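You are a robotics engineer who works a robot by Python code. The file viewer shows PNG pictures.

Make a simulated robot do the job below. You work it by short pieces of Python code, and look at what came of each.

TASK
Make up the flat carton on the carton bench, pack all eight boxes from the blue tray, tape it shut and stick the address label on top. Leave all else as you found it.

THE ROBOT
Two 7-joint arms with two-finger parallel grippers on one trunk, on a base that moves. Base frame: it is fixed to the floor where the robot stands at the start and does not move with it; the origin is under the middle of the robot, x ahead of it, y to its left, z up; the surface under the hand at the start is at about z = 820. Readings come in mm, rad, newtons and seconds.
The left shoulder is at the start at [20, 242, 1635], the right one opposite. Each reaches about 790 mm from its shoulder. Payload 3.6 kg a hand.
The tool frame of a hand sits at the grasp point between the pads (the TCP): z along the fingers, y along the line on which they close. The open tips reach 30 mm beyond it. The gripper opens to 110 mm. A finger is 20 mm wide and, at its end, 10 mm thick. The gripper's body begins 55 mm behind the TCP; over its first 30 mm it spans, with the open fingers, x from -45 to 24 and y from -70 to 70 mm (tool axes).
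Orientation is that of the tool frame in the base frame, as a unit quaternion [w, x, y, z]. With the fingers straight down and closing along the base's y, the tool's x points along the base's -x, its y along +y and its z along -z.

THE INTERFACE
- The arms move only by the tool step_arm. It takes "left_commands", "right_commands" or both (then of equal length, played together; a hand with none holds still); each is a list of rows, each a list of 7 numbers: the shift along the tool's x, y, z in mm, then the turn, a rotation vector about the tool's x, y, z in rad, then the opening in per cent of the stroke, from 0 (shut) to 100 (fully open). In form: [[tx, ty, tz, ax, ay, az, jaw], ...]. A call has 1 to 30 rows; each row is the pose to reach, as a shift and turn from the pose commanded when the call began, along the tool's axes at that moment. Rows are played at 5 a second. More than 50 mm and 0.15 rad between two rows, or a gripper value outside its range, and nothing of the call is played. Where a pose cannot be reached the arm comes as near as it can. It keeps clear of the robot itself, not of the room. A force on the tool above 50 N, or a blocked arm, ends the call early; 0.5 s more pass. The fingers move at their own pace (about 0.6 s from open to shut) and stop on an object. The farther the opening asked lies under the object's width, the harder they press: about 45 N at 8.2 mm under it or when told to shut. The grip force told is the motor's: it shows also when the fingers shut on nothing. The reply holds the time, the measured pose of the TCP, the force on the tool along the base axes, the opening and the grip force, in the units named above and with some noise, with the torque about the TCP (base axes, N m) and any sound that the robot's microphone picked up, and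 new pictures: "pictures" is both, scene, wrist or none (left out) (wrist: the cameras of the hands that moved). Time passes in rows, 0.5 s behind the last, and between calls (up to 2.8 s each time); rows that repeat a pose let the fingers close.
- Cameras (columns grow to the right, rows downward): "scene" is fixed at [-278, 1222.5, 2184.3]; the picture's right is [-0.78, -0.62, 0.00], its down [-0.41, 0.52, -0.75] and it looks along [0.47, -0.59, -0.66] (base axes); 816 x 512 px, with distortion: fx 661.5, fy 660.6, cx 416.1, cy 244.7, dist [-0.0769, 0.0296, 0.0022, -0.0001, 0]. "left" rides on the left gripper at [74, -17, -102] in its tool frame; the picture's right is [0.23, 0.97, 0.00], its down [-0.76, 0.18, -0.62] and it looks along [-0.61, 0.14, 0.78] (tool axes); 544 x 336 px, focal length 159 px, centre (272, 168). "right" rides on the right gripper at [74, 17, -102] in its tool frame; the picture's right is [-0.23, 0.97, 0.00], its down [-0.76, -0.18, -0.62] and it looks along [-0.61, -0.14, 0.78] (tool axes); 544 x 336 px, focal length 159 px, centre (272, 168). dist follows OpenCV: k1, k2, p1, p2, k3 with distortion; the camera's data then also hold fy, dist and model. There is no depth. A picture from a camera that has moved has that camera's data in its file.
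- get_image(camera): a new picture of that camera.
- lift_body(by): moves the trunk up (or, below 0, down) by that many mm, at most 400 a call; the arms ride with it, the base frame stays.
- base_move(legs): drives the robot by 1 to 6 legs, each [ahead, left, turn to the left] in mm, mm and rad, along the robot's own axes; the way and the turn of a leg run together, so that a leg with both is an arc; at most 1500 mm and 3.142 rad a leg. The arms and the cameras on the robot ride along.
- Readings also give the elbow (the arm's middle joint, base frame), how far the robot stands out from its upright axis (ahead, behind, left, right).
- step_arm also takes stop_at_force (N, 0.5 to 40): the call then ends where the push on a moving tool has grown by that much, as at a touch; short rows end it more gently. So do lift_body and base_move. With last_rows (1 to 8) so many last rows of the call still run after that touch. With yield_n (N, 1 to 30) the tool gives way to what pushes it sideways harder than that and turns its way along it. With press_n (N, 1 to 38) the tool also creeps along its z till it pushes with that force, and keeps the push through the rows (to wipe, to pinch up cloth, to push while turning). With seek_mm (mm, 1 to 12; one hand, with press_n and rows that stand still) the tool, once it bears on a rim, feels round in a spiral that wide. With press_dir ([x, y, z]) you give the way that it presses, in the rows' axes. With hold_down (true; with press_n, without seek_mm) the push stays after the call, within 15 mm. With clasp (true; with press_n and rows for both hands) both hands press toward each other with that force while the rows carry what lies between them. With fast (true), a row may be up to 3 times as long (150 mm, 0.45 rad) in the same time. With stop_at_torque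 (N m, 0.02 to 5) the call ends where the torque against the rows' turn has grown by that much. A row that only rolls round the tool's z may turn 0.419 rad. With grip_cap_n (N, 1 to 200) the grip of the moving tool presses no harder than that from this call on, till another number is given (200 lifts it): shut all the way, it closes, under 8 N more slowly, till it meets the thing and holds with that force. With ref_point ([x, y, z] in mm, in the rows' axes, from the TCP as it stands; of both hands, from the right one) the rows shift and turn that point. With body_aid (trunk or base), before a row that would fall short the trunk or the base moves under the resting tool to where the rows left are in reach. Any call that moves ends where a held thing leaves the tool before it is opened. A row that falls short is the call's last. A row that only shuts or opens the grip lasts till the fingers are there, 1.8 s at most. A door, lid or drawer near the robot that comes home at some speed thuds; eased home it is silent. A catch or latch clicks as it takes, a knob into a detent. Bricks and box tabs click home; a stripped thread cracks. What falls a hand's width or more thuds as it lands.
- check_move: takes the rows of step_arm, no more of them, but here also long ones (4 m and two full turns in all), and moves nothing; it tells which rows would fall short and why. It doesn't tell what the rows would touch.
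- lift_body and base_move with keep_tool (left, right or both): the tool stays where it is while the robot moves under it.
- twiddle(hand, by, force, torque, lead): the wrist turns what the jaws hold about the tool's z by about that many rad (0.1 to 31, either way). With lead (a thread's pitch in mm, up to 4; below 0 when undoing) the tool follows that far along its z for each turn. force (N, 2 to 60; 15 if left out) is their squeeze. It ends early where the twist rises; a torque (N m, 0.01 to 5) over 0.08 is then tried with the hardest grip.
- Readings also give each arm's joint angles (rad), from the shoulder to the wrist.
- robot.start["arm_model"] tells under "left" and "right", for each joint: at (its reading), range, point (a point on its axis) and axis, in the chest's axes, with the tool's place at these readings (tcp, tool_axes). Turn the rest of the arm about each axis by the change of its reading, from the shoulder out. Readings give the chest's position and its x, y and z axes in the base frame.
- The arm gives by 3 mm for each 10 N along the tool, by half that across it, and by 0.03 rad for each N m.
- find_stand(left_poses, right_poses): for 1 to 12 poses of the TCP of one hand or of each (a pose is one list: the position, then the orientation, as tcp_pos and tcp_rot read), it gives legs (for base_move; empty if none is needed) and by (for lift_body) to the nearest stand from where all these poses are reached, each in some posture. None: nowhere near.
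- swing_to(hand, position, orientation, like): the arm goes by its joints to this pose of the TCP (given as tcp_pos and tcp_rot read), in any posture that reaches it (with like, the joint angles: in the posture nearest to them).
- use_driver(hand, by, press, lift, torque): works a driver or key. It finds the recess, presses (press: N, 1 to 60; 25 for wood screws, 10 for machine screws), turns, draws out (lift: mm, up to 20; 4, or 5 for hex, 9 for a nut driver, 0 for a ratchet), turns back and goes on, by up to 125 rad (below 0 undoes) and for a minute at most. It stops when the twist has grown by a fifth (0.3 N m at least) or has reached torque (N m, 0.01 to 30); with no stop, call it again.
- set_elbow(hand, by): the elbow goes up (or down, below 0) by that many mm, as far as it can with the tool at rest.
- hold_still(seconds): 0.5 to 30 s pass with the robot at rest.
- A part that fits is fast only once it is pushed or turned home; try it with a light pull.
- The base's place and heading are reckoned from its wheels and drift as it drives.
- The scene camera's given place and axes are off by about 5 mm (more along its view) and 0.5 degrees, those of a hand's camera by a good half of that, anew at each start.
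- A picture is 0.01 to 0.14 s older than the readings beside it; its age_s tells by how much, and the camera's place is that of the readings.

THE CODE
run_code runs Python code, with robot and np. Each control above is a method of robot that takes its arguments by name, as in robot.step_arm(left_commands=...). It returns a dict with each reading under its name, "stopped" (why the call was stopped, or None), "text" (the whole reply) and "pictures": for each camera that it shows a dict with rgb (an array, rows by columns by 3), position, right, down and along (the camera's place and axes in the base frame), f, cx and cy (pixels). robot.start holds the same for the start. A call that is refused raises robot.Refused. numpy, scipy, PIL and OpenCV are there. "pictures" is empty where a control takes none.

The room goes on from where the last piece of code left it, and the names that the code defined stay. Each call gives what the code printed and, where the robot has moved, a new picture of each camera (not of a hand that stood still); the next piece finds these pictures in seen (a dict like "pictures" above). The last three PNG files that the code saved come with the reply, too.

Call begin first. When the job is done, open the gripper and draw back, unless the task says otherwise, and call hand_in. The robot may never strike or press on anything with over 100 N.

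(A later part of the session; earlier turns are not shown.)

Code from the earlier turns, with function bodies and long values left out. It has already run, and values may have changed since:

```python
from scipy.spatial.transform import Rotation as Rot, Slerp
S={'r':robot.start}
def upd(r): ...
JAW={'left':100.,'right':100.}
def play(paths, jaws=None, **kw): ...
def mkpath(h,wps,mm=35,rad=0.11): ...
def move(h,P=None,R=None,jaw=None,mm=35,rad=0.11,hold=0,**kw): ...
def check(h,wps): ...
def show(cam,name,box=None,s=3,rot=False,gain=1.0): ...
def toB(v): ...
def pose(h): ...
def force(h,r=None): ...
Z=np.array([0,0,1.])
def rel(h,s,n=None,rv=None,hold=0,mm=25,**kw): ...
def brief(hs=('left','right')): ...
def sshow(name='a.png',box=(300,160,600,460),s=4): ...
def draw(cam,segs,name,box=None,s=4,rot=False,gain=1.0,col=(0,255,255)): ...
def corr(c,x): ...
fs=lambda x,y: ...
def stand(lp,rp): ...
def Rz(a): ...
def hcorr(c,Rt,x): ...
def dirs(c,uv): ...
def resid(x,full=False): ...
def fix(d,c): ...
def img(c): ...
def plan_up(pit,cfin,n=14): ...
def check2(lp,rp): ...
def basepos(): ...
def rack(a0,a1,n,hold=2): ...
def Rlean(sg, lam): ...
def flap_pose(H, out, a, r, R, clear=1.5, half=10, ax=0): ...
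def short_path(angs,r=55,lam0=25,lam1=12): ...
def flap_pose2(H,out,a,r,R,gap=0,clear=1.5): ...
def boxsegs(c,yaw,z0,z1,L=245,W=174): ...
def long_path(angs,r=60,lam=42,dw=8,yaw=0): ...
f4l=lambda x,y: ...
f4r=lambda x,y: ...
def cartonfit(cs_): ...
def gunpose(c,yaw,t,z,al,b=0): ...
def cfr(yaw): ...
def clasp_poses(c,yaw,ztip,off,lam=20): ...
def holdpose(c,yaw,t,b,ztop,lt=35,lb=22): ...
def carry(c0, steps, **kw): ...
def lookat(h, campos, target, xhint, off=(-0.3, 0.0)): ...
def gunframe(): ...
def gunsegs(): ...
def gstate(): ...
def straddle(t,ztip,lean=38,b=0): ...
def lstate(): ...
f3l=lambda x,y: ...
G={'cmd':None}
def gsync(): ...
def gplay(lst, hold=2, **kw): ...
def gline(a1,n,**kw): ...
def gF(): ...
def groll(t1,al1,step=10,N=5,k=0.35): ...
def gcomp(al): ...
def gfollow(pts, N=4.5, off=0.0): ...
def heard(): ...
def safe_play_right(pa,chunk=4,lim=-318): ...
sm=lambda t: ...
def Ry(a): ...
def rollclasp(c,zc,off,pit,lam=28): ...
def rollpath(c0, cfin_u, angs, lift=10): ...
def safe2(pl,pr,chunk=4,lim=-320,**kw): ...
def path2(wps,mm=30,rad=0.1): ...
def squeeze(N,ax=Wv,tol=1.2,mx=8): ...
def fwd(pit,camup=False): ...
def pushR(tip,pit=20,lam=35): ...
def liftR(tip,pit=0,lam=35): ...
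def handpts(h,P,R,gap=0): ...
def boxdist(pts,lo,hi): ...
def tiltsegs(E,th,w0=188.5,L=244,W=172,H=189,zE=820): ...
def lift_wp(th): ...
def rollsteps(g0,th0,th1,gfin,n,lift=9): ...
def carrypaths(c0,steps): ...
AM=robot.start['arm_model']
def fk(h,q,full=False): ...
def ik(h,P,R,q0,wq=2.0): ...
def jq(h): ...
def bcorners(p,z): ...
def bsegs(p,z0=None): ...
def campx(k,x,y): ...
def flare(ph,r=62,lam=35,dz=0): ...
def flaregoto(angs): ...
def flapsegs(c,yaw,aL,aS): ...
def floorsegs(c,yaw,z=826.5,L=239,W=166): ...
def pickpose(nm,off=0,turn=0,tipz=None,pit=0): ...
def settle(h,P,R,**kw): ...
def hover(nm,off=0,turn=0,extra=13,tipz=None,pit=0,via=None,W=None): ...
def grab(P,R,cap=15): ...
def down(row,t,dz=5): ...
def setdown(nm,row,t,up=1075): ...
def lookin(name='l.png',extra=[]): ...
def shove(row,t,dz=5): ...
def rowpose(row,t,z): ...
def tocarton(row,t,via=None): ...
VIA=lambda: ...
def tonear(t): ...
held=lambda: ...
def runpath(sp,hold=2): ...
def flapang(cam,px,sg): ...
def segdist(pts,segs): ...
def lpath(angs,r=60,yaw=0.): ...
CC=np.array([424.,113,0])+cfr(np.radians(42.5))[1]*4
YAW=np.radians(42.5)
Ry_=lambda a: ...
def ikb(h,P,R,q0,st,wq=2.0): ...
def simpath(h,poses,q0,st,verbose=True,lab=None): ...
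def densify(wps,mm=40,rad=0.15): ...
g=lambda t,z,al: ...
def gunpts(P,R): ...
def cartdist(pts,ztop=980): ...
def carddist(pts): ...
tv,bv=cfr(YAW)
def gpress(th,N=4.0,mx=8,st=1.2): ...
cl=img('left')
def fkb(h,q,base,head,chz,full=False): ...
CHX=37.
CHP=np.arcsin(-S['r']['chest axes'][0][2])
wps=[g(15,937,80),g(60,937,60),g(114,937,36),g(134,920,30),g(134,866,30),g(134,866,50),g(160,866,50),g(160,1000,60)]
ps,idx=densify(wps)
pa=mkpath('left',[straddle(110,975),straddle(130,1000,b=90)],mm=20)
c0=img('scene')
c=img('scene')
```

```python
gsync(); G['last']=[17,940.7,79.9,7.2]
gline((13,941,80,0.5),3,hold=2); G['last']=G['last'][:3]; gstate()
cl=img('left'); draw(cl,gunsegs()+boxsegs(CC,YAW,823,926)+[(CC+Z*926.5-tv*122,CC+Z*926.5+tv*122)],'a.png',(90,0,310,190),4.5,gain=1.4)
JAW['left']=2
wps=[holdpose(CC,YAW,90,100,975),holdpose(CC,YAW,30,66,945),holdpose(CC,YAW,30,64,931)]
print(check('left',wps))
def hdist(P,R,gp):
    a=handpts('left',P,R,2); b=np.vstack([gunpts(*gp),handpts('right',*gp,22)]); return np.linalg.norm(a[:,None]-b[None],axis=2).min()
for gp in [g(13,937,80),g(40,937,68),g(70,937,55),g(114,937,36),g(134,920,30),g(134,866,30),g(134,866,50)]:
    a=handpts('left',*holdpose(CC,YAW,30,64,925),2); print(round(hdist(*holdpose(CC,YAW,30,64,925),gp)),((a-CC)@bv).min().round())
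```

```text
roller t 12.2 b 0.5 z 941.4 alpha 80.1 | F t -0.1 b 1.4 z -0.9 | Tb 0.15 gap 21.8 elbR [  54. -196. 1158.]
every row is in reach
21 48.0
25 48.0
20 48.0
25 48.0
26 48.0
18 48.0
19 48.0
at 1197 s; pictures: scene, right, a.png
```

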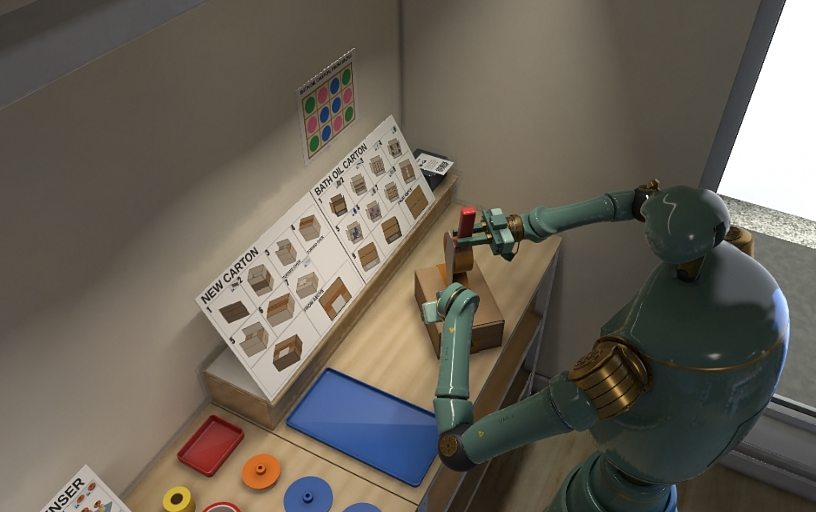

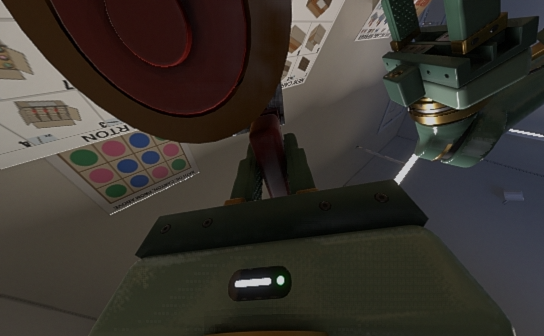

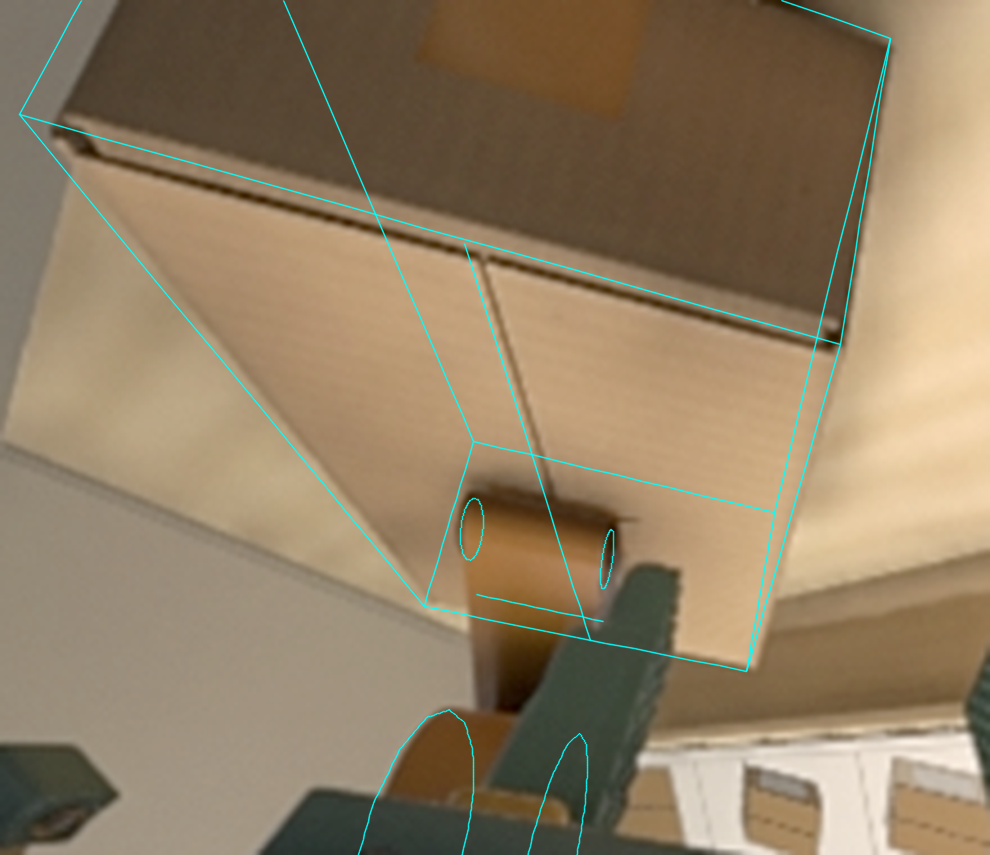

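```python
CC=CC+bv*1.5
pa=mkpath('left',wps,mm=18,rad=0.08); r=play({'left':pa+[pa[-1]]*2}); brief('left')
for k in range(9):
    r=rel('left',-Z*1.5,n=1,hold=3); F=force('left'); print(pose('left')[0].round(1),F.round(1))
    if F[2]>8.5 or r['stopped']: break
gstate()
c=sshow('b.png',(390,200,540,370),5)
```

```text
left [449.3 201.3 962.2] z [ 0.13 -0.61 -0.78] x [ 0.82  0.51 -0.26] F [-0.4  0.5  0.1] T [-0.02  0.01 -0.01] gap 1.7 gf 0.0 elb [ 224.  517. 1050.]
    ['stops so far: 2']
[449.9 199.8 961.5] [-0.8 -0.1  1.2]
[448.3 201.3 961.7] [-0.2  0.2  0.2]
[447.9 200.8 958.3] [ 1.   0.  -0.3]
[449.8 201.4 957.2] [ 0.9 -1.  -0.3]
[449.4 200.9 956.3] [0.9 0.1 1.8]
[449.3 200.9 955.9] [0.7 1.2 3. ]
[449.  201.  954.4] [0.5 1.8 5.9]
[449.  201.1 954. ] [-1.   0.8  7.3]
[448.7 200.8 954.6] [ 0.3  1.7 10.2]
roller t 13.1 b -1.2 z 941.3 alpha 80.0 | F t -0.1 b 0.5 z -0.1 | Tb 0.19 gap 21.8 elbR [  54. -196. 1158.]
at 1211 s; pictures: scene, left, b.png
```

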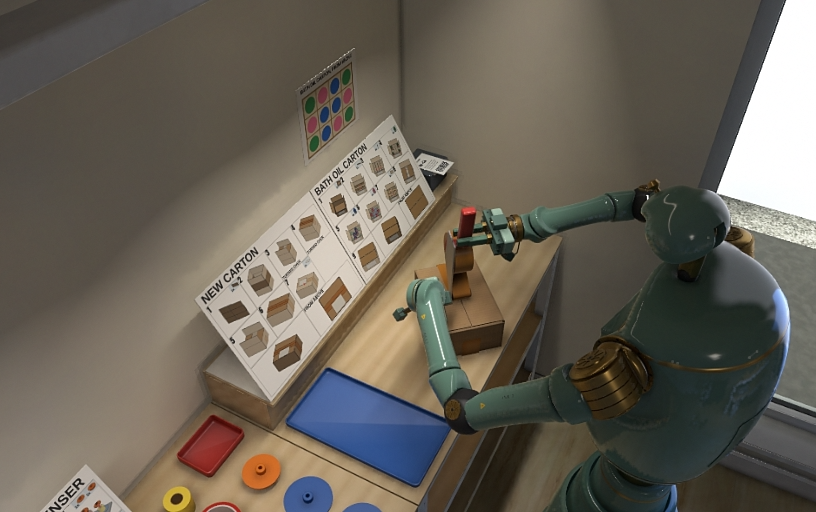

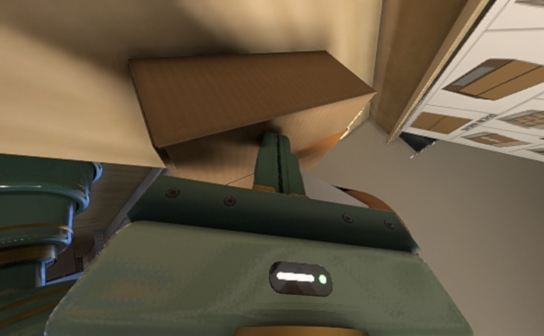

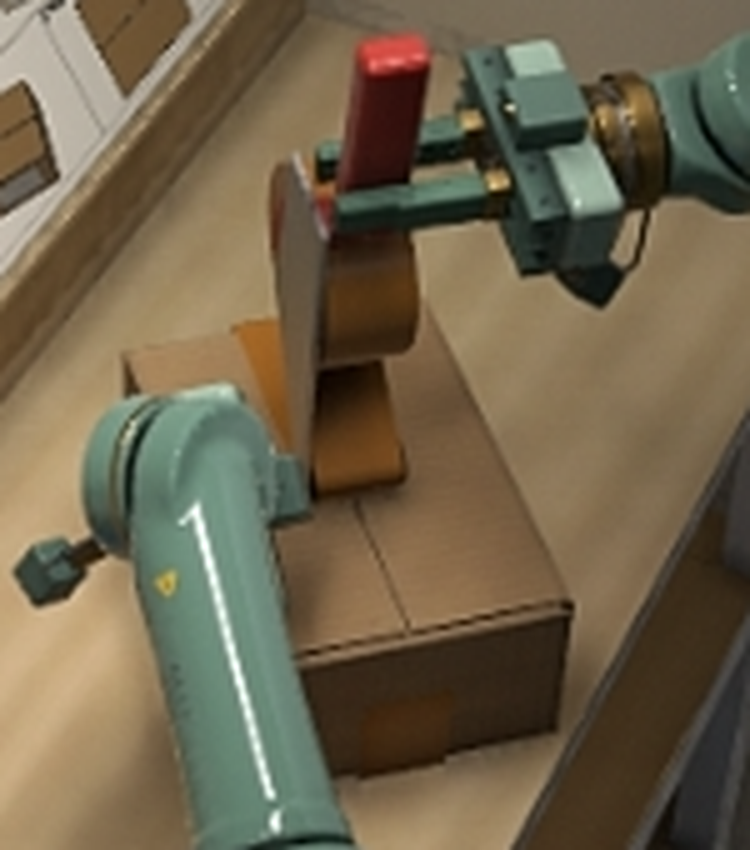

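```python
gsync(); G['last']=[13.1,941.3,80.]
gline((11,938.5,80),2,hold=3); gstate()
gpress(0,N=7,st=1.0)
groll(62,58,step=9,N=7.5,k=0.3); print(jq('right'), force('left').round(1))
c=sshow('b.png',(390,200,540,370),5)
```

```text
roller t 10.8 b -0.7 z 939.2 alpha 80.1 | F t -0.4 b -0.1 z -1.0 | Tb 0.16 gap 21.8 elbR [  58. -191. 1153.]
[ 11.  937.5  80. ] roller t 11.3 b 1.0 z 937.4 alpha 80.1 | F t -0.8 b -0.0 z -0.9 | Tb 0.13 gap 21.8 elbR [  57. -193. 1154.]
[ 11.  936.5  80. ] roller t 11.1 b 1.3 z 937.2 alpha 80.0 | F t -0.4 b -0.2 z 2.4 | Tb 0.13 gap 21.8 elbR [  57. -193. 1154.]
[ 11.  935.5  80. ] roller t 10.1 b -0.4 z 937.5 alpha 80.1 | F t 0.3 b 0.1 z 6.4 | Tb 0.13 gap 21.8 elbR [  56. -193. 1150.]
[ 11.  934.5  80. ] roller t 10.4 b -0.3 z 937.5 alpha 80.1 | F t 0.3 b 0.5 z 7.1 | Tb 0.16 gap 21.8 elbR [  56. -193. 1150.]
934.4 roller t 16.6 b 1.6 z 938.0 alpha 75.7 | F t -1.8 b 0.3 z 8.5 | Tb -0.25 gap 21.8 elbR [  58. -192. 1164.]
  !! ['heard: rip']
934.7 roller t 25.1 b 0.0 z 937.4 alpha 72.1 | F t -0.7 b -0.3 z 7.8 | Tb -0.22 gap 21.8 elbR [  64. -195. 1174.]
934.8 roller t 34.1 b 0.1 z 938.5 alpha 68.2 | F t -1.3 b 0.6 z 9.3 | Tb -0.32 gap 21.8 elbR [  71. -190. 1192.]
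  !! ['heard: rip']
935.3 roller t 41.5 b -2.0 z 938.0 alpha 64.3 | F t -0.4 b 0.5 z 7.6 | Tb -0.31 gap 21.8 elbR [  75. -186. 1197.]
935.3 roller t 51.7 b -0.4 z 938.4 alpha 60.7 | F t -0.8 b -0.3 z 6.4 | Tb -0.40 gap 21.8 elbR [  80. -180. 1196.]
935.0 roller t 57.8 b -2.1 z 939.7 alpha 56.9 | F t 0.2 b 0.2 z 8.3 | Tb -0.59 gap 21.8 elbR [  88. -172. 1198.]
[ 1.531  0.452 -1.843  1.995  2.332  0.702 -1.887] [2.  1.5 8.8]
at 1224 s; pictures: scene, right, b.png
```

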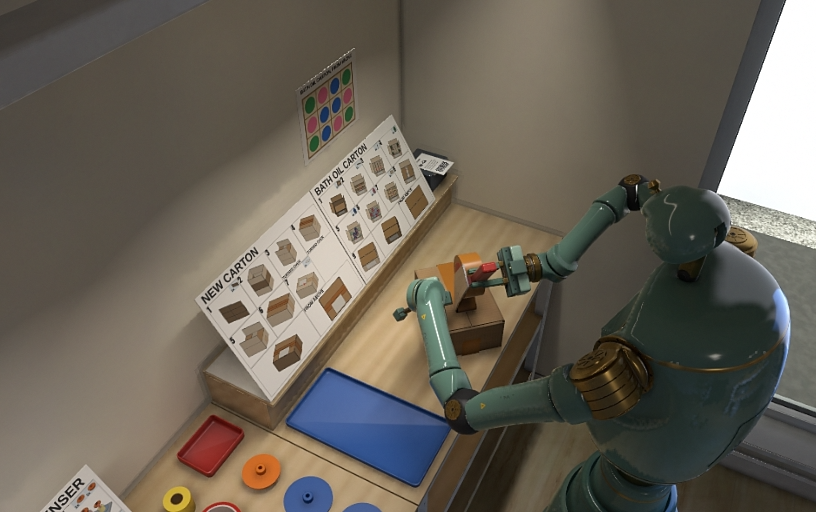

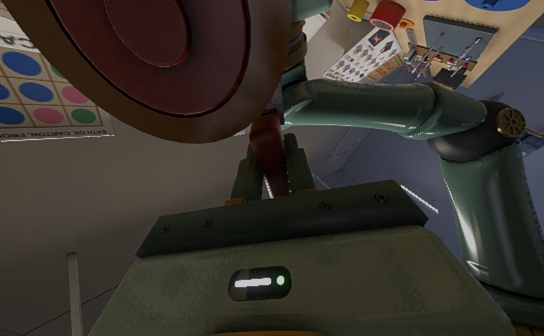

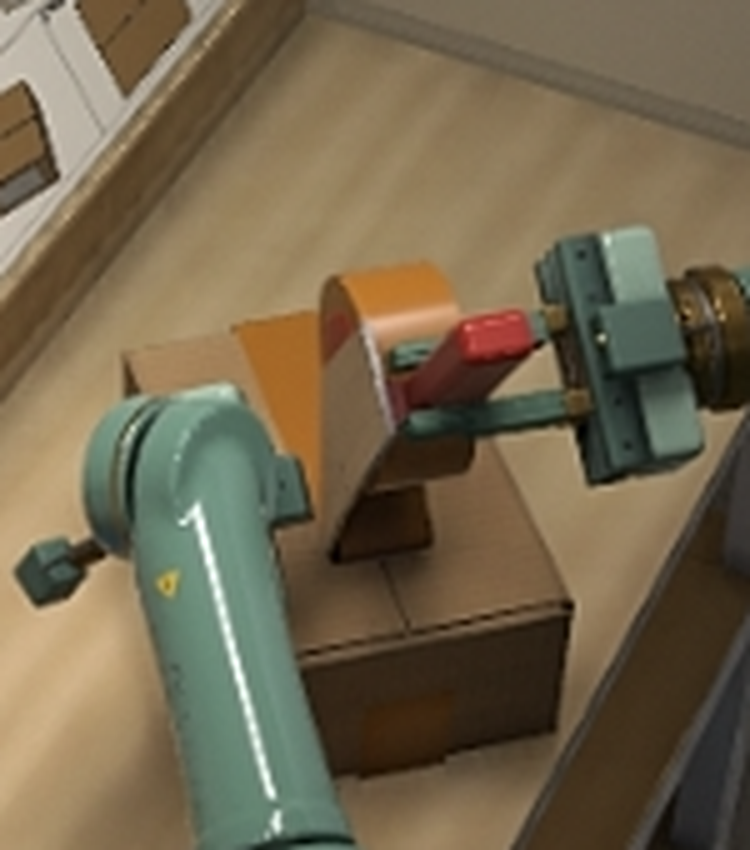

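```python
groll(114,37,step=9,N=6.5,k=0.4); print(jq('right'), force('left').round(1))
print(check('right',[g(125,935,33),g(134,920,30),g(134,866,30),g(134,866,50),g(160,866,50),g(160,960,60)]))
c=sshow('b.png',(390,200,560,390),5)
```

```text
!! ['heard: rip']
935.7 roller t 66.5 b -2.1 z 937.9 alpha 53.4 | F t -0.4 b 0.1 z 6.2 | Tb -0.46 gap 21.8 elbR [  94. -164. 1198.]
935.6 roller t 77.2 b -2.2 z 938.6 alpha 50.1 | F t 0.3 b 0.2 z 5.5 | Tb -0.36 gap 21.8 elbR [ 100. -153. 1196.]
  !! ['heard: rip']
935.2 roller t 83.4 b -1.3 z 937.4 alpha 46.7 | F t 1.7 b 0.1 z 4.8 | Tb -0.35 gap 21.8 elbR [ 109. -142. 1194.]
934.5 roller t 94.2 b -0.8 z 937.8 alpha 43.2 | F t -0.4 b 0.6 z 4.4 | Tb -0.26 gap 21.8 elbR [ 112. -127. 1190.]
  !! ['heard: rip']
933.7 roller t 103.0 b -0.5 z 938.1 alpha 39.6 | F t -0.9 b -0.3 z 6.2 | Tb -0.46 gap 21.8 elbR [ 117. -116. 1184.]
933.6 roller t 111.4 b -0.7 z 937.3 alpha 36.1 | F t 0.3 b -0.9 z 5.0 | Tb -0.48 gap 21.8 elbR [ 124. -101. 1179.]
[ 1.487  0.19  -2.007  2.089  2.218  1.171 -2.47 ] [1.4 0.4 8.5]
every row is in reach
at 1230 s; pictures: scene, right, b.png
```

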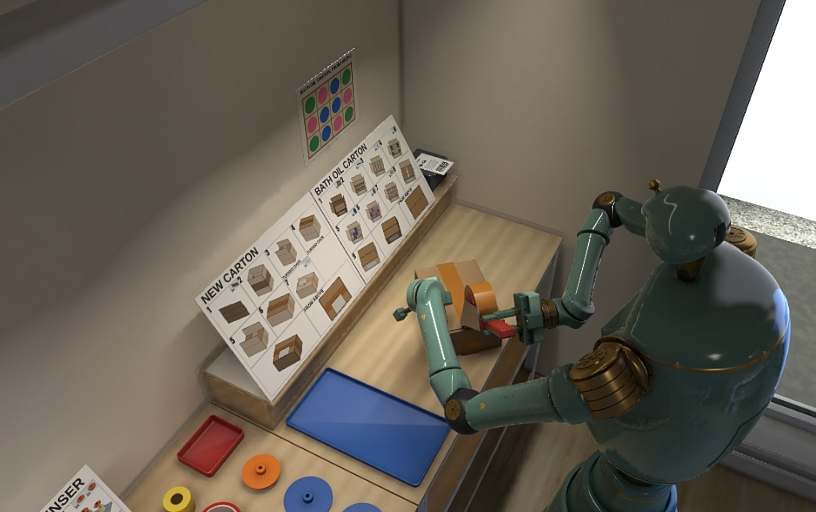

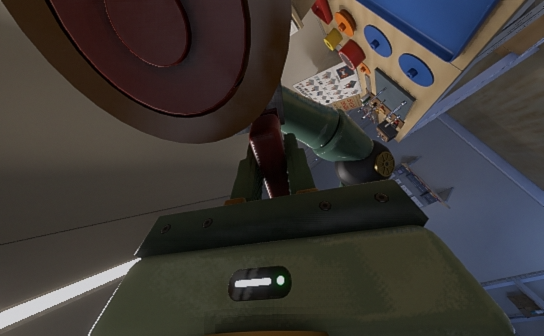

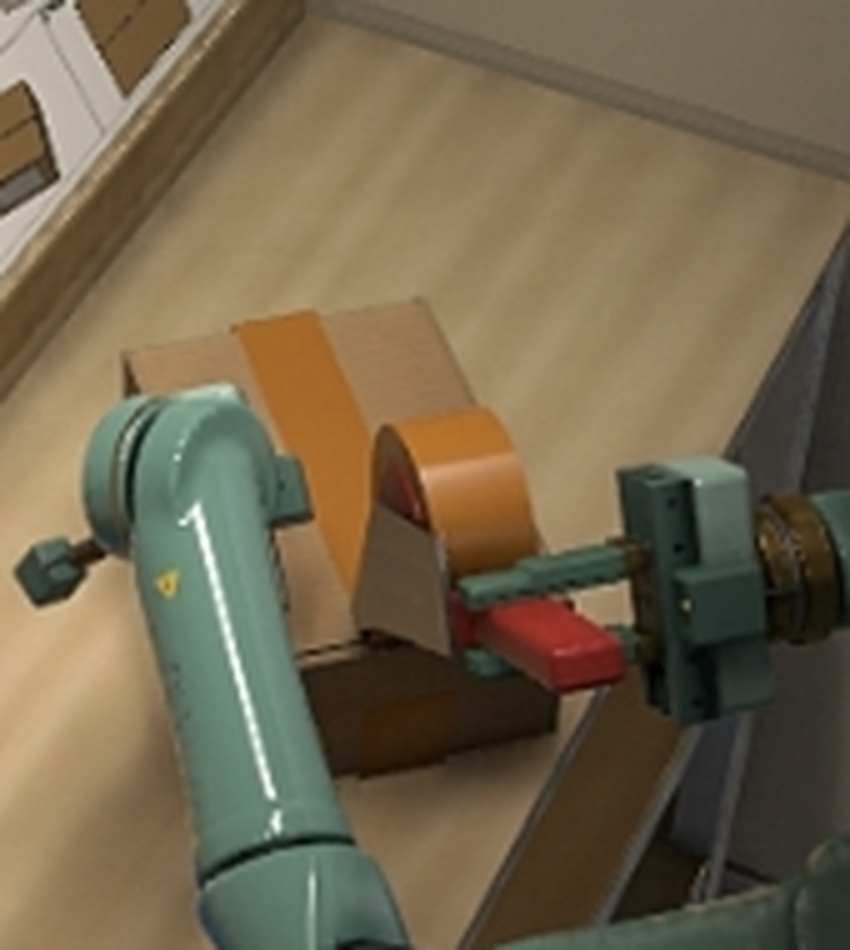

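```python
pts=[(116,937.6,35,0),(120,936.9,34,20),(124,934.6,33,40),(127.5,931.8,32,45),(130.5,929.3,31,55),(132.4,926,30,72),(133.2,921,30,90),(133.2,915,30,90)]
off=gfollow(pts,N=4.8); print(force('left').round(1))
c=sshow('b.png',(390,220,560,410),5)
```

```text
fn 3.2 off -0.8 roller t 116.6 b -2.0 z 937.5 alpha 34.2 | F t 0.4 b -0.4 z 3.2 | Tb -0.35 gap 21.8 elbR [ 126.  -96. 1172.]
fn 6.5 off -0.3 roller t 119.7 b -2.4 z 937.6 alpha 32.9 | F t 0.5 b 0.0 z 6.7 | Tb -0.62 gap 21.8 elbR [ 127.  -87. 1167.]
fn 7.0 off -0.1 roller t 124.6 b 0.5 z 935.0 alpha 32.9 | F t 4.5 b 0.5 z 5.3 | Tb 0.01 gap 21.8 elbR [ 131.  -88. 1168.]
fn 4.0 off -0.2 roller t 128.7 b -1.9 z 932.6 alpha 31.8 | F t 2.1 b 0.5 z 3.5 | Tb 0.05 gap 21.8 elbR [ 129.  -78. 1162.]
fn 4.5 off -0.2 roller t 128.8 b 0.5 z 931.4 alpha 30.8 | F t 3.0 b -0.2 z 3.7 | Tb -0.03 gap 21.8 elbR [ 129.  -77. 1156.]
fn 6.1 off 0.1 roller t 128.2 b -1.2 z 931.1 alpha 29.3 | F t 4.6 b -0.6 z 5.8 | Tb -0.16 gap 21.8 elbR [ 128.  -77. 1154.]
fn 5.4 off 0.4 roller t 129.1 b 1.0 z 930.8 alpha 28.8 | F t 5.4 b -0.6 z 8.7 | Tb -0.45 gap 21.8 elbR [ 130.  -74. 1155.]
fn 10.1 off 1.6 roller t 129.1 b 0.3 z 929.8 alpha 27.6 | F t 10.1 b -1.5 z 15.7 | Tb -0.93 gap 21.8 elbR [ 127.  -72. 1153.]
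[ 4.4 -0.1  7. ]
at 1239 s; pictures: scene, right, b.png
```

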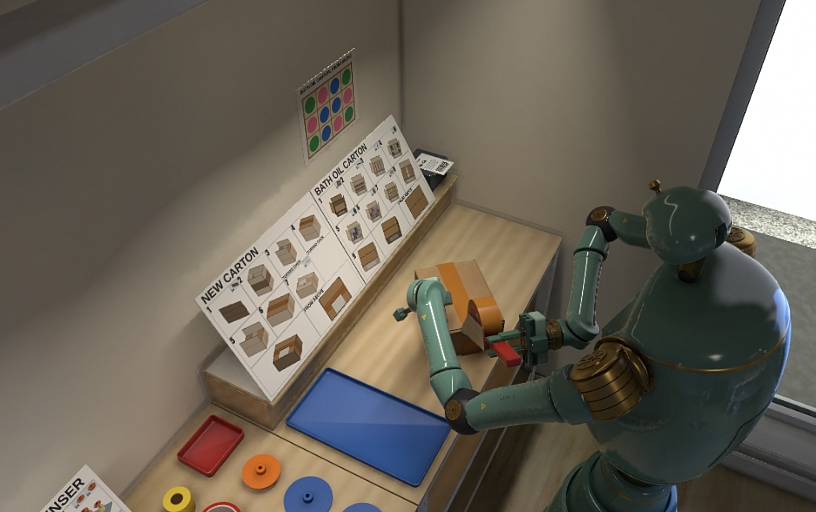

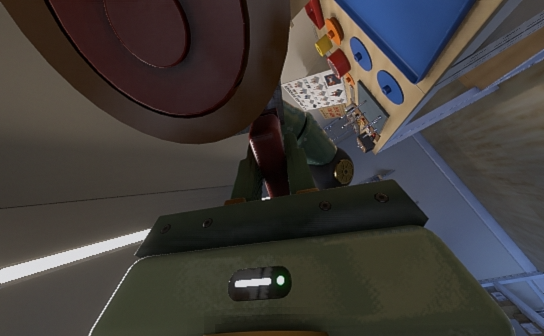

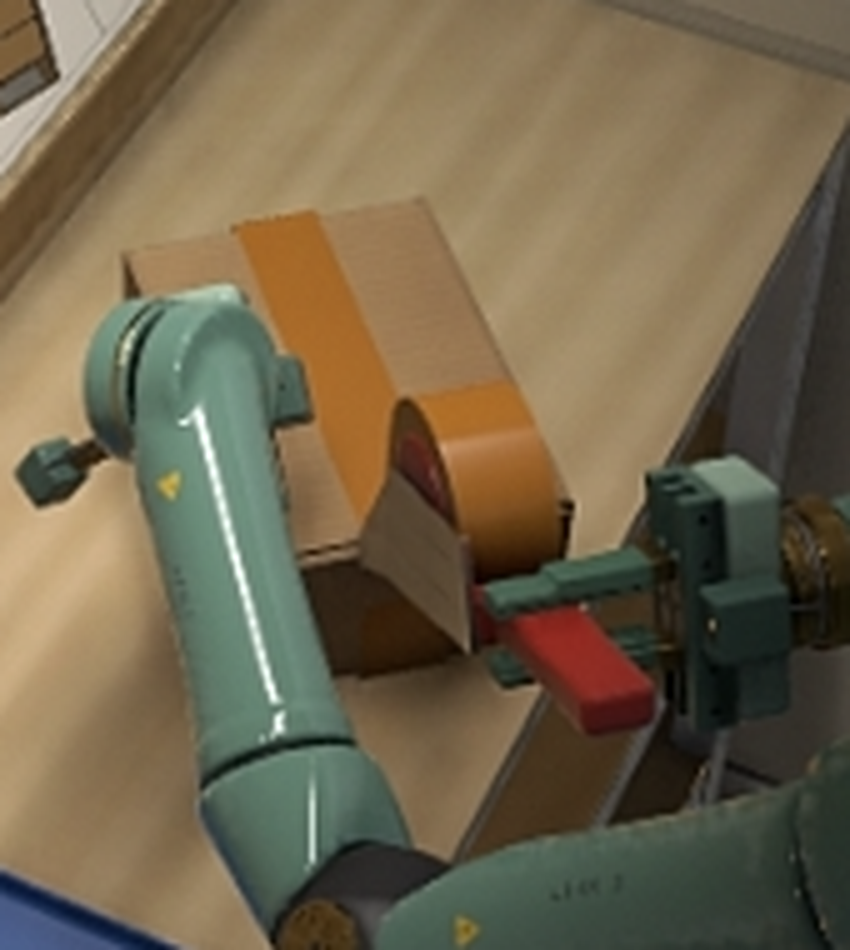

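```python
print(G['last'])
gline((129.5,928.5,30),3,hold=3); gstate()
pts=[(131.2,929,30,42),(132.8,927,30,55),(134,924.3,30,70),(134.6,921,30,85),(134.6,917,30,90)]
off=0.
for p in pts:
    off=gfollow([p],N=4.3,off=off)
    if np.linalg.norm(gF())>10: break
print(force('left').round(1))
```

```text
[np.float64(130.3223062923082), np.float64(917.8058401129152), np.float64(30.0)]
roller t 128.7 b -0.1 z 930.1 alpha 29.9 | F t 1.1 b 0.2 z 1.7 | Tb 0.08 gap 21.8 elbR [ 125.  -75. 1154.]
fn 1.6 off -0.4 roller t 131.7 b -0.7 z 929.3 alpha 30.1 | F t 1.5 b 0.6 z 0.8 | Tb 0.18 gap 21.8 elbR [ 131.  -73. 1155.]
fn 3.1 off -0.5 roller t 133.6 b -0.9 z 928.1 alpha 29.9 | F t 2.2 b -0.3 z 2.3 | Tb 0.08 gap 21.8 elbR [ 128.  -73. 1154.]
  !! ['heard: rip']
fn 3.1 off -0.8 roller t 135.3 b -1.5 z 921.1 alpha 31.0 | F t 2.9 b -0.4 z 1.0 | Tb 0.65 gap 21.8 elbR [ 127.  -78. 1152.]
fn 4.6 off -0.7 roller t 134.5 b -2.4 z 918.7 alpha 31.3 | F t 4.6 b 0.2 z -0.2 | Tb 0.75 gap 21.8 elbR [ 126.  -72. 1148.]
fn 3.0 off -1.2 roller t 134.9 b -2.7 z 916.8 alpha 31.1 | F t 3.0 b 0.2 z 0.3 | Tb 0.74 gap 21.8 elbR [ 125.  -71. 1148.]
[-0.5  0.7  9.3]
at 1246 s; pictures: scene, right
```

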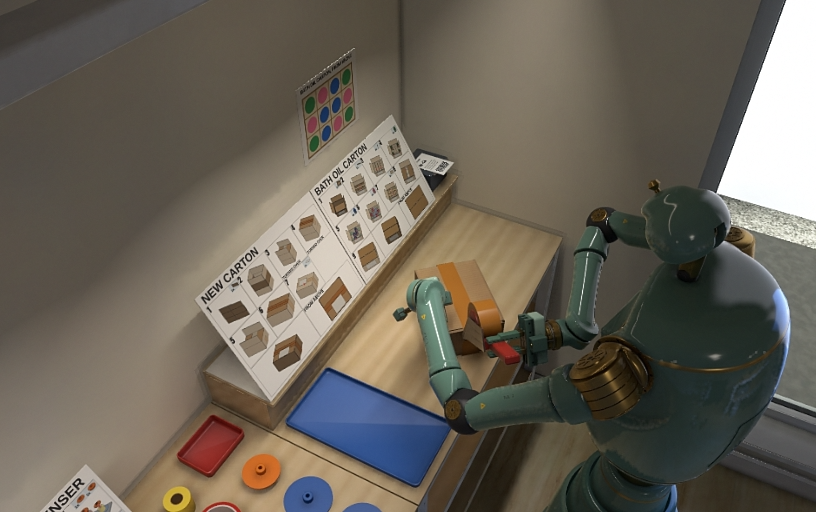

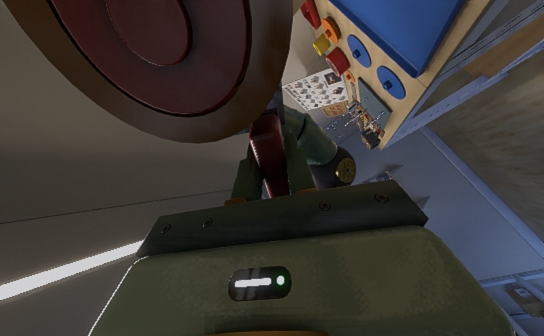

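```python
for z in (910,902,894,886,878,870,864):
    off=gfollow([(134.6,z,30,90)],N=4.8,off=off)
    if np.linalg.norm(gF())>10: break
print(force('left').round(1), jq('right'))
c=sshow('b.png',(390,220,560,410),5)
```

```text
fn 4.6 off -1.3 roller t 135.1 b -1.0 z 910.1 alpha 31.2 | F t 4.6 b -0.1 z 0.3 | Tb 0.80 gap 21.8 elbR [ 125.  -74. 1145.]
  !! ['heard: rip']
fn 4.7 off -1.3 roller t 134.0 b -0.3 z 900.4 alpha 31.4 | F t 4.7 b 0.2 z -0.3 | Tb 0.88 gap 21.8 elbR [ 121.  -75. 1140.]
fn 4.2 off -1.5 roller t 134.7 b -2.3 z 893.2 alpha 31.1 | F t 4.2 b -0.0 z 0.5 | Tb 0.80 gap 21.8 elbR [ 120.  -74. 1133.]
  !! ['heard: rip']
fn 5.2 off -1.4 roller t 133.2 b -0.6 z 884.5 alpha 31.6 | F t 5.2 b -0.9 z 0.2 | Tb 0.95 gap 21.8 elbR [ 117.  -69. 1128.]
fn 5.2 off -1.2 roller t 135.4 b -0.9 z 877.8 alpha 31.5 | F t 5.2 b 0.3 z 0.7 | Tb 0.91 gap 21.8 elbR [ 116.  -69. 1122.]
  !! ['heard: snap, rip']
fn 4.2 off -1.5 roller t 134.7 b -1.3 z 870.3 alpha 31.5 | F t 4.2 b 0.4 z 0.1 | Tb 0.88 gap 21.8 elbR [ 116.  -68. 1117.]
fn 4.8 off -1.5 roller t 134.7 b -0.3 z 864.7 alpha 31.7 | F t 4.8 b -1.0 z 0.0 | Tb 1.01 gap 21.8 elbR [ 112.  -71. 1113.]
[ 0.1 -0.1  8.9] [ 1.283  0.096 -2.122  1.909  1.977  1.22  -2.492]
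at 1254 s; pictures: scene, right, b.png
```

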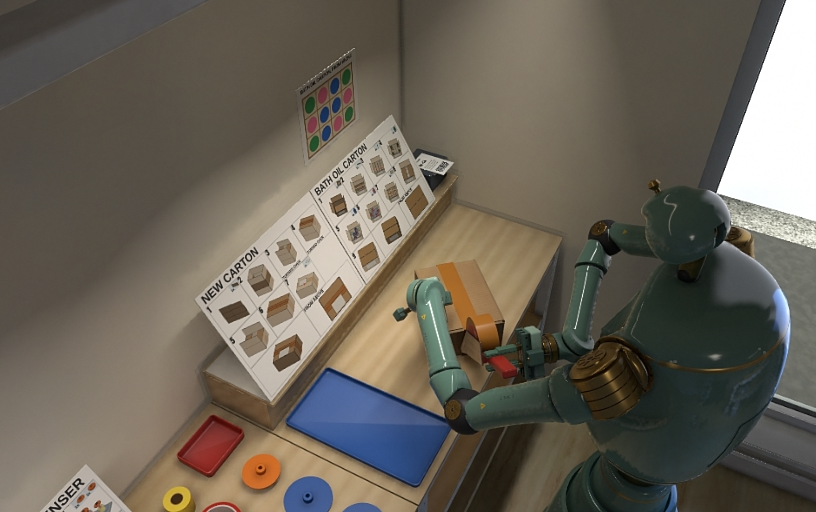

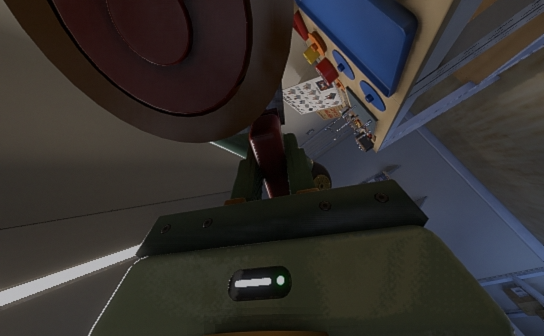

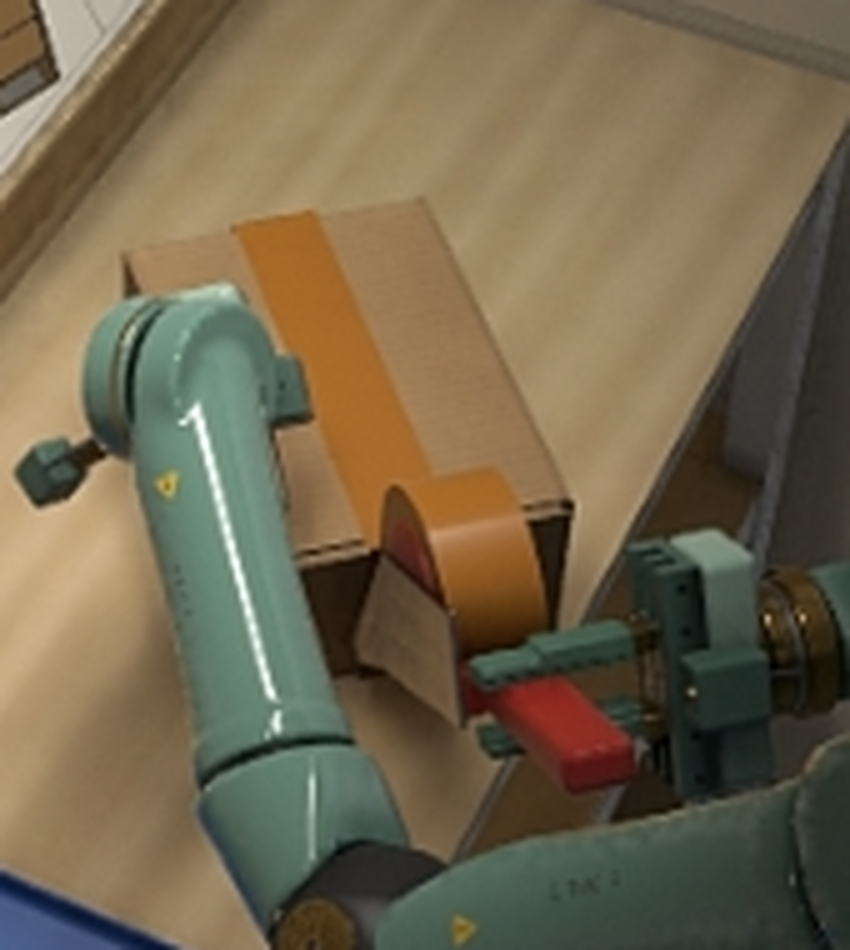

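```python
snap=False
for al in (34,38,41,44,46,48,50,52):
    C=gcomp(al); n=np.array([1.,0]); cc=np.array([134.6,864.5])-C@(n*4.5)+n*off
    r=gline((cc[0],cc[1],al),2,hold=3); print(al,end=' '); gstate()
    if 'snap' in r['text']: snap=True; break
    if np.linalg.norm(gF())>9: break
print(snap,force('left').round(1))
c=sshow('b.png',(390,220,560,410),5)
```

```text
34 roller t 133.5 b -2.2 z 865.1 alpha 35.5 | F t 4.1 b -0.1 z -0.7 | Tb 0.94 gap 21.8 elbR [ 114.  -83. 1122.]
38 roller t 132.7 b -2.7 z 864.4 alpha 39.6 | F t 5.5 b 0.4 z 0.2 | Tb 1.02 gap 21.8 elbR [ 113.  -85. 1127.]
41 roller t 133.5 b -4.3 z 864.4 alpha 42.2 | F t 3.2 b -0.7 z 0.4 | Tb 0.86 gap 21.8 elbR [ 116.  -94. 1134.]
44 roller t 133.8 b -1.5 z 866.7 alpha 45.4 | F t 3.3 b -0.3 z 0.2 | Tb 0.79 gap 21.8 elbR [ 111.  -98. 1139.]
46 roller t 133.9 b -1.7 z 865.9 alpha 47.4 | F t 3.4 b 0.4 z -0.7 | Tb 0.87 gap 21.8 elbR [ 110. -105. 1140.]
  !! ['heard: snap']
48 roller t 133.1 b -1.4 z 864.4 alpha 49.4 | F t 4.7 b 0.2 z 0.5 | Tb 0.95 gap 21.8 elbR [ 112. -113. 1144.]
True [1.6 0.2 9. ]
at 1261 s; pictures: scene, right, b.png
```

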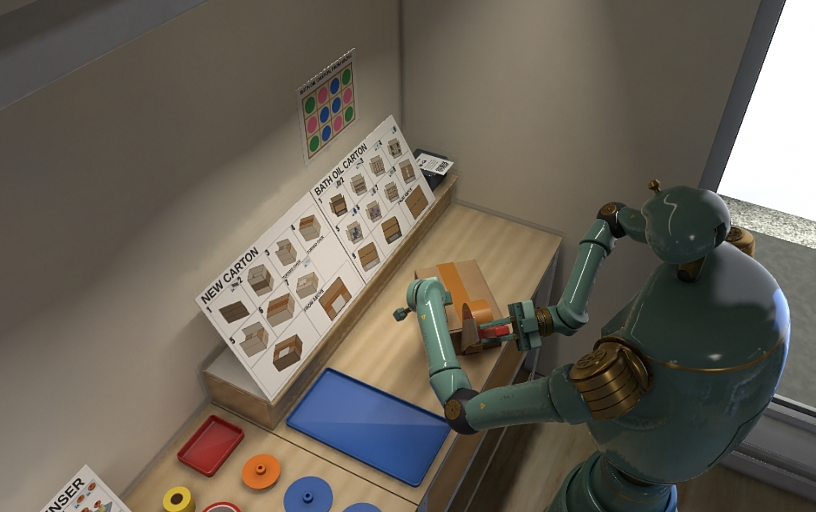

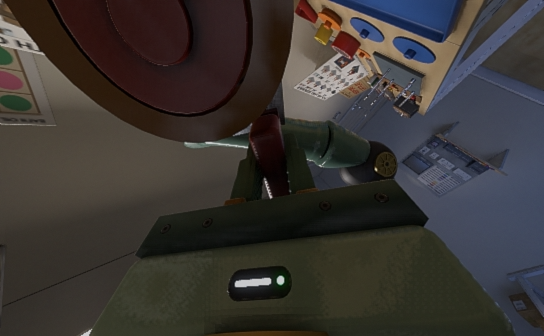

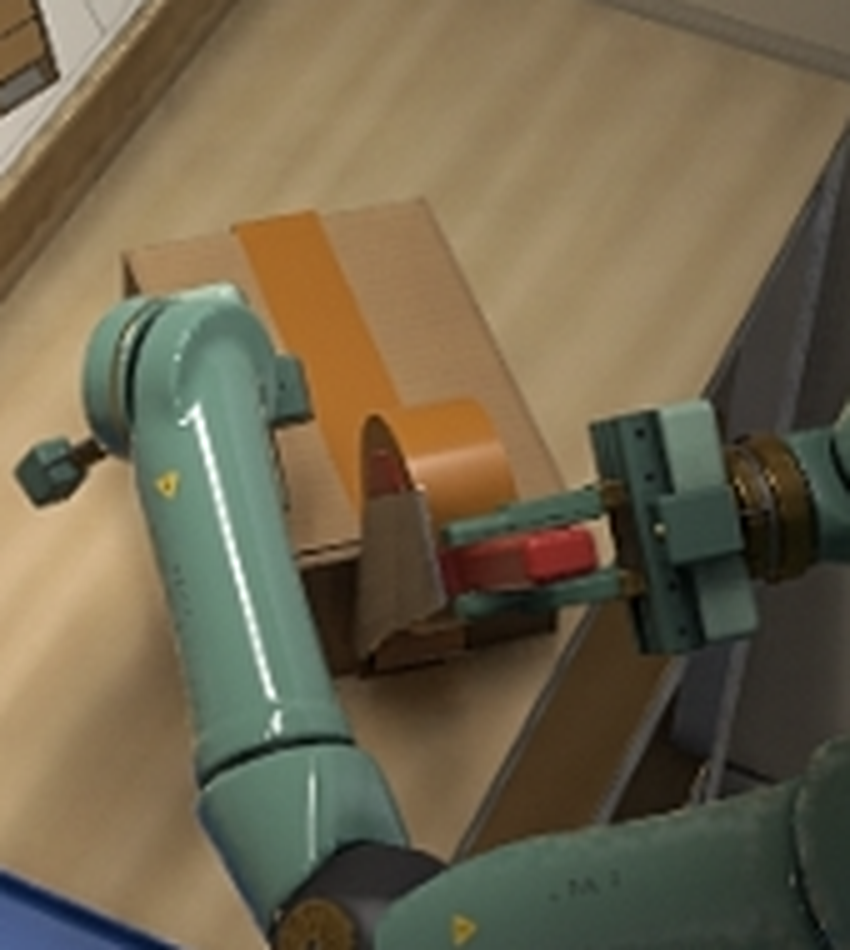

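```python
t,z,al=G['last']
gline((140,866,al),2,hold=1); gstate()
gline((165,870,al),4,hold=1); gstate()
rel('left',Z*15+bv*5,n=3,hold=1); brief('left')
gline((170,975,62),8,hold=1); gstate()
c=sshow('b.png',(390,200,560,410),4.5)
```

```text
roller t 138.7 b -0.9 z 866.8 alpha 48.1 | F t 0.1 b -0.8 z -0.8 | Tb 0.31 gap 21.8 elbR [ 110. -106. 1139.]
roller t 164.8 b -1.8 z 870.8 alpha 48.0 | F t 0.1 b 0.7 z 0.0 | Tb 0.32 gap 21.8 elbR [ 114.  -88. 1130.]
left [453.2 204.8 965.1] z [ 0.14 -0.61 -0.78] x [ 0.82  0.51 -0.26] F [-0.7  0.   0. ] T [-0.01 -0.01 -0.01] gap 1.7 gf 0.0 elb [ 225.  518. 1057.]
    ['stops so far: 2']
roller t 170.6 b -0.5 z 975.1 alpha 62.0 | F t -0.4 b -0.4 z 0.1 | Tb 0.21 gap 21.8 elbR [ 120. -129. 1225.]
at 1266 s; pictures: scene, right, left, b.png
```

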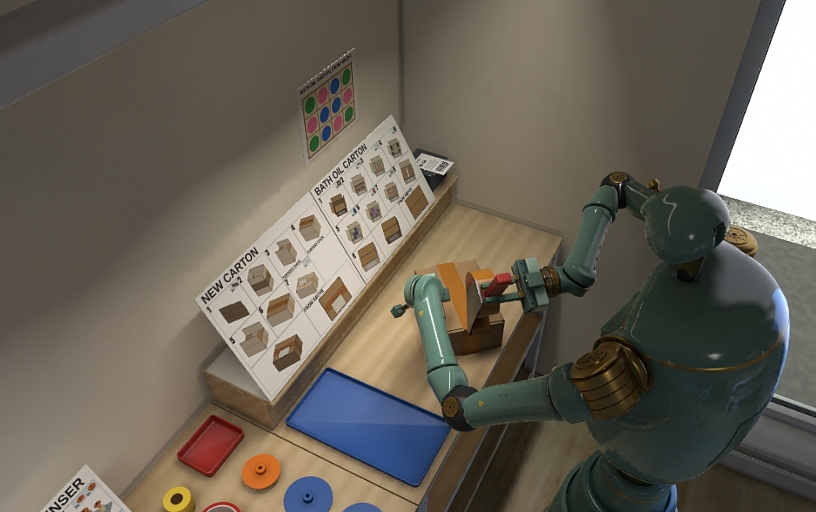

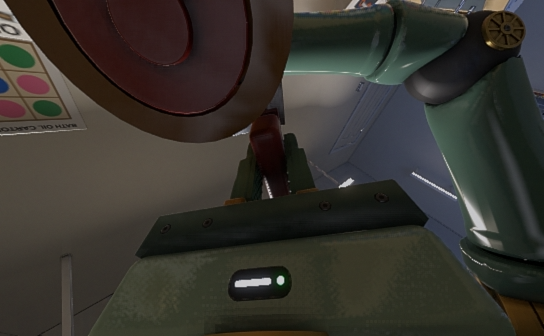

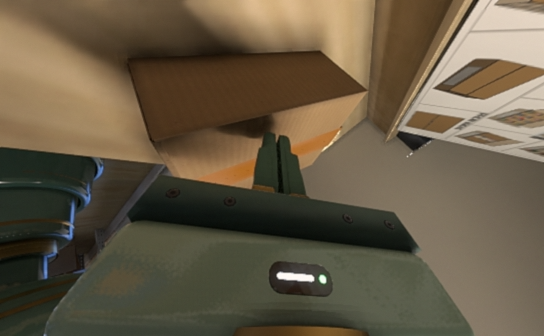

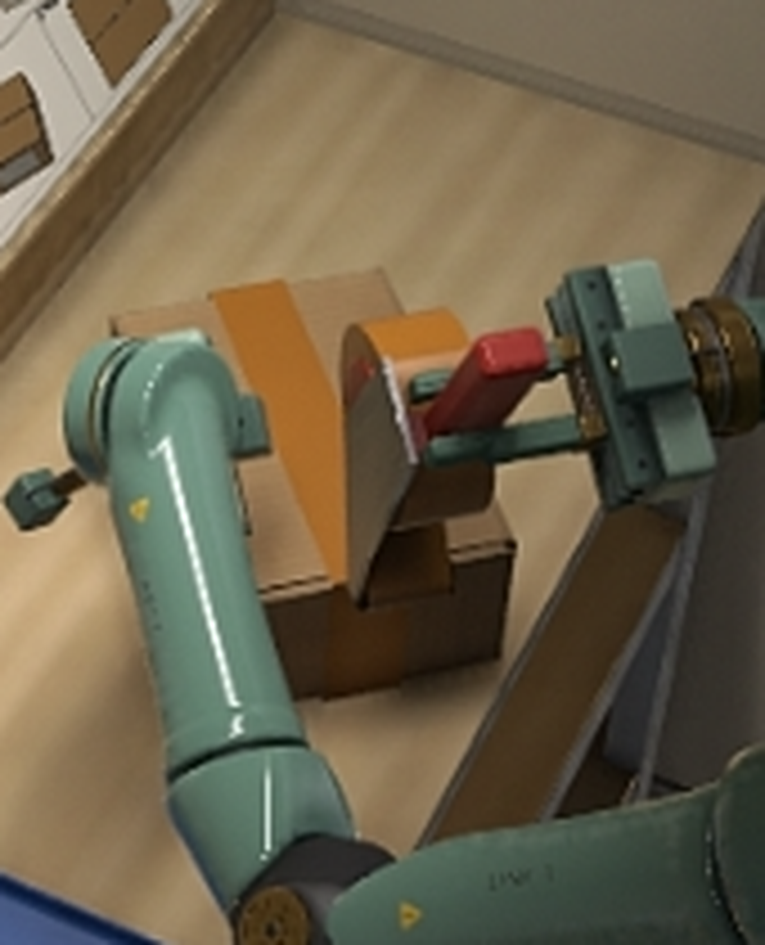

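```python
P,R=pose('left')
move('left',P+Z*40+bv*70+tv*30,R,mm=25)
ok=safe_play_right(mkpath('right',[g(100,985,72),g(-10,985,85),g(-60,990,92)],mm=25,rad=0.08)); gstate(); print(jq('right'))
P,R=straddle(200,960,lean=45,b=0)
JAW['left']=90
wps=[straddle(190,1010,lean=45,b=110),straddle(195,990,lean=45,b=0)]
print(check('left',wps))
pa=mkpath('left',wps,mm=25); play({'left':pa+[pa[-1]]*2}); brief('left')
cl=img('left'); show(cl,'a.png',(170,0,390,170),4.5,gain=1.6)
c=sshow('b.png',(390,220,540,380),5)
```

```text
roller t -59.3 b 2.1 z 988.2 alpha 92.1 | F t -0.8 b 0.3 z 0.4 | Tb 0.11 gap 21.8 elbR [  79. -169. 1151.]
[ 1.3    0.449 -1.117  1.236  2.473 -0.445 -1.023]
every row is in reach
left [ 285.4  265.9 1019.5] z [ 0.48 -0.52 -0.71] x [-0.48  0.52 -0.71] F [ 0.  -0.5  0.1] T [-0.01  0.    0.01] gap 98.9 gf 0.1 elb [ 140.  612. 1010.]
    ['stops so far: 2']
at 1278 s; pictures: scene, right, left, a.png, b.png
```

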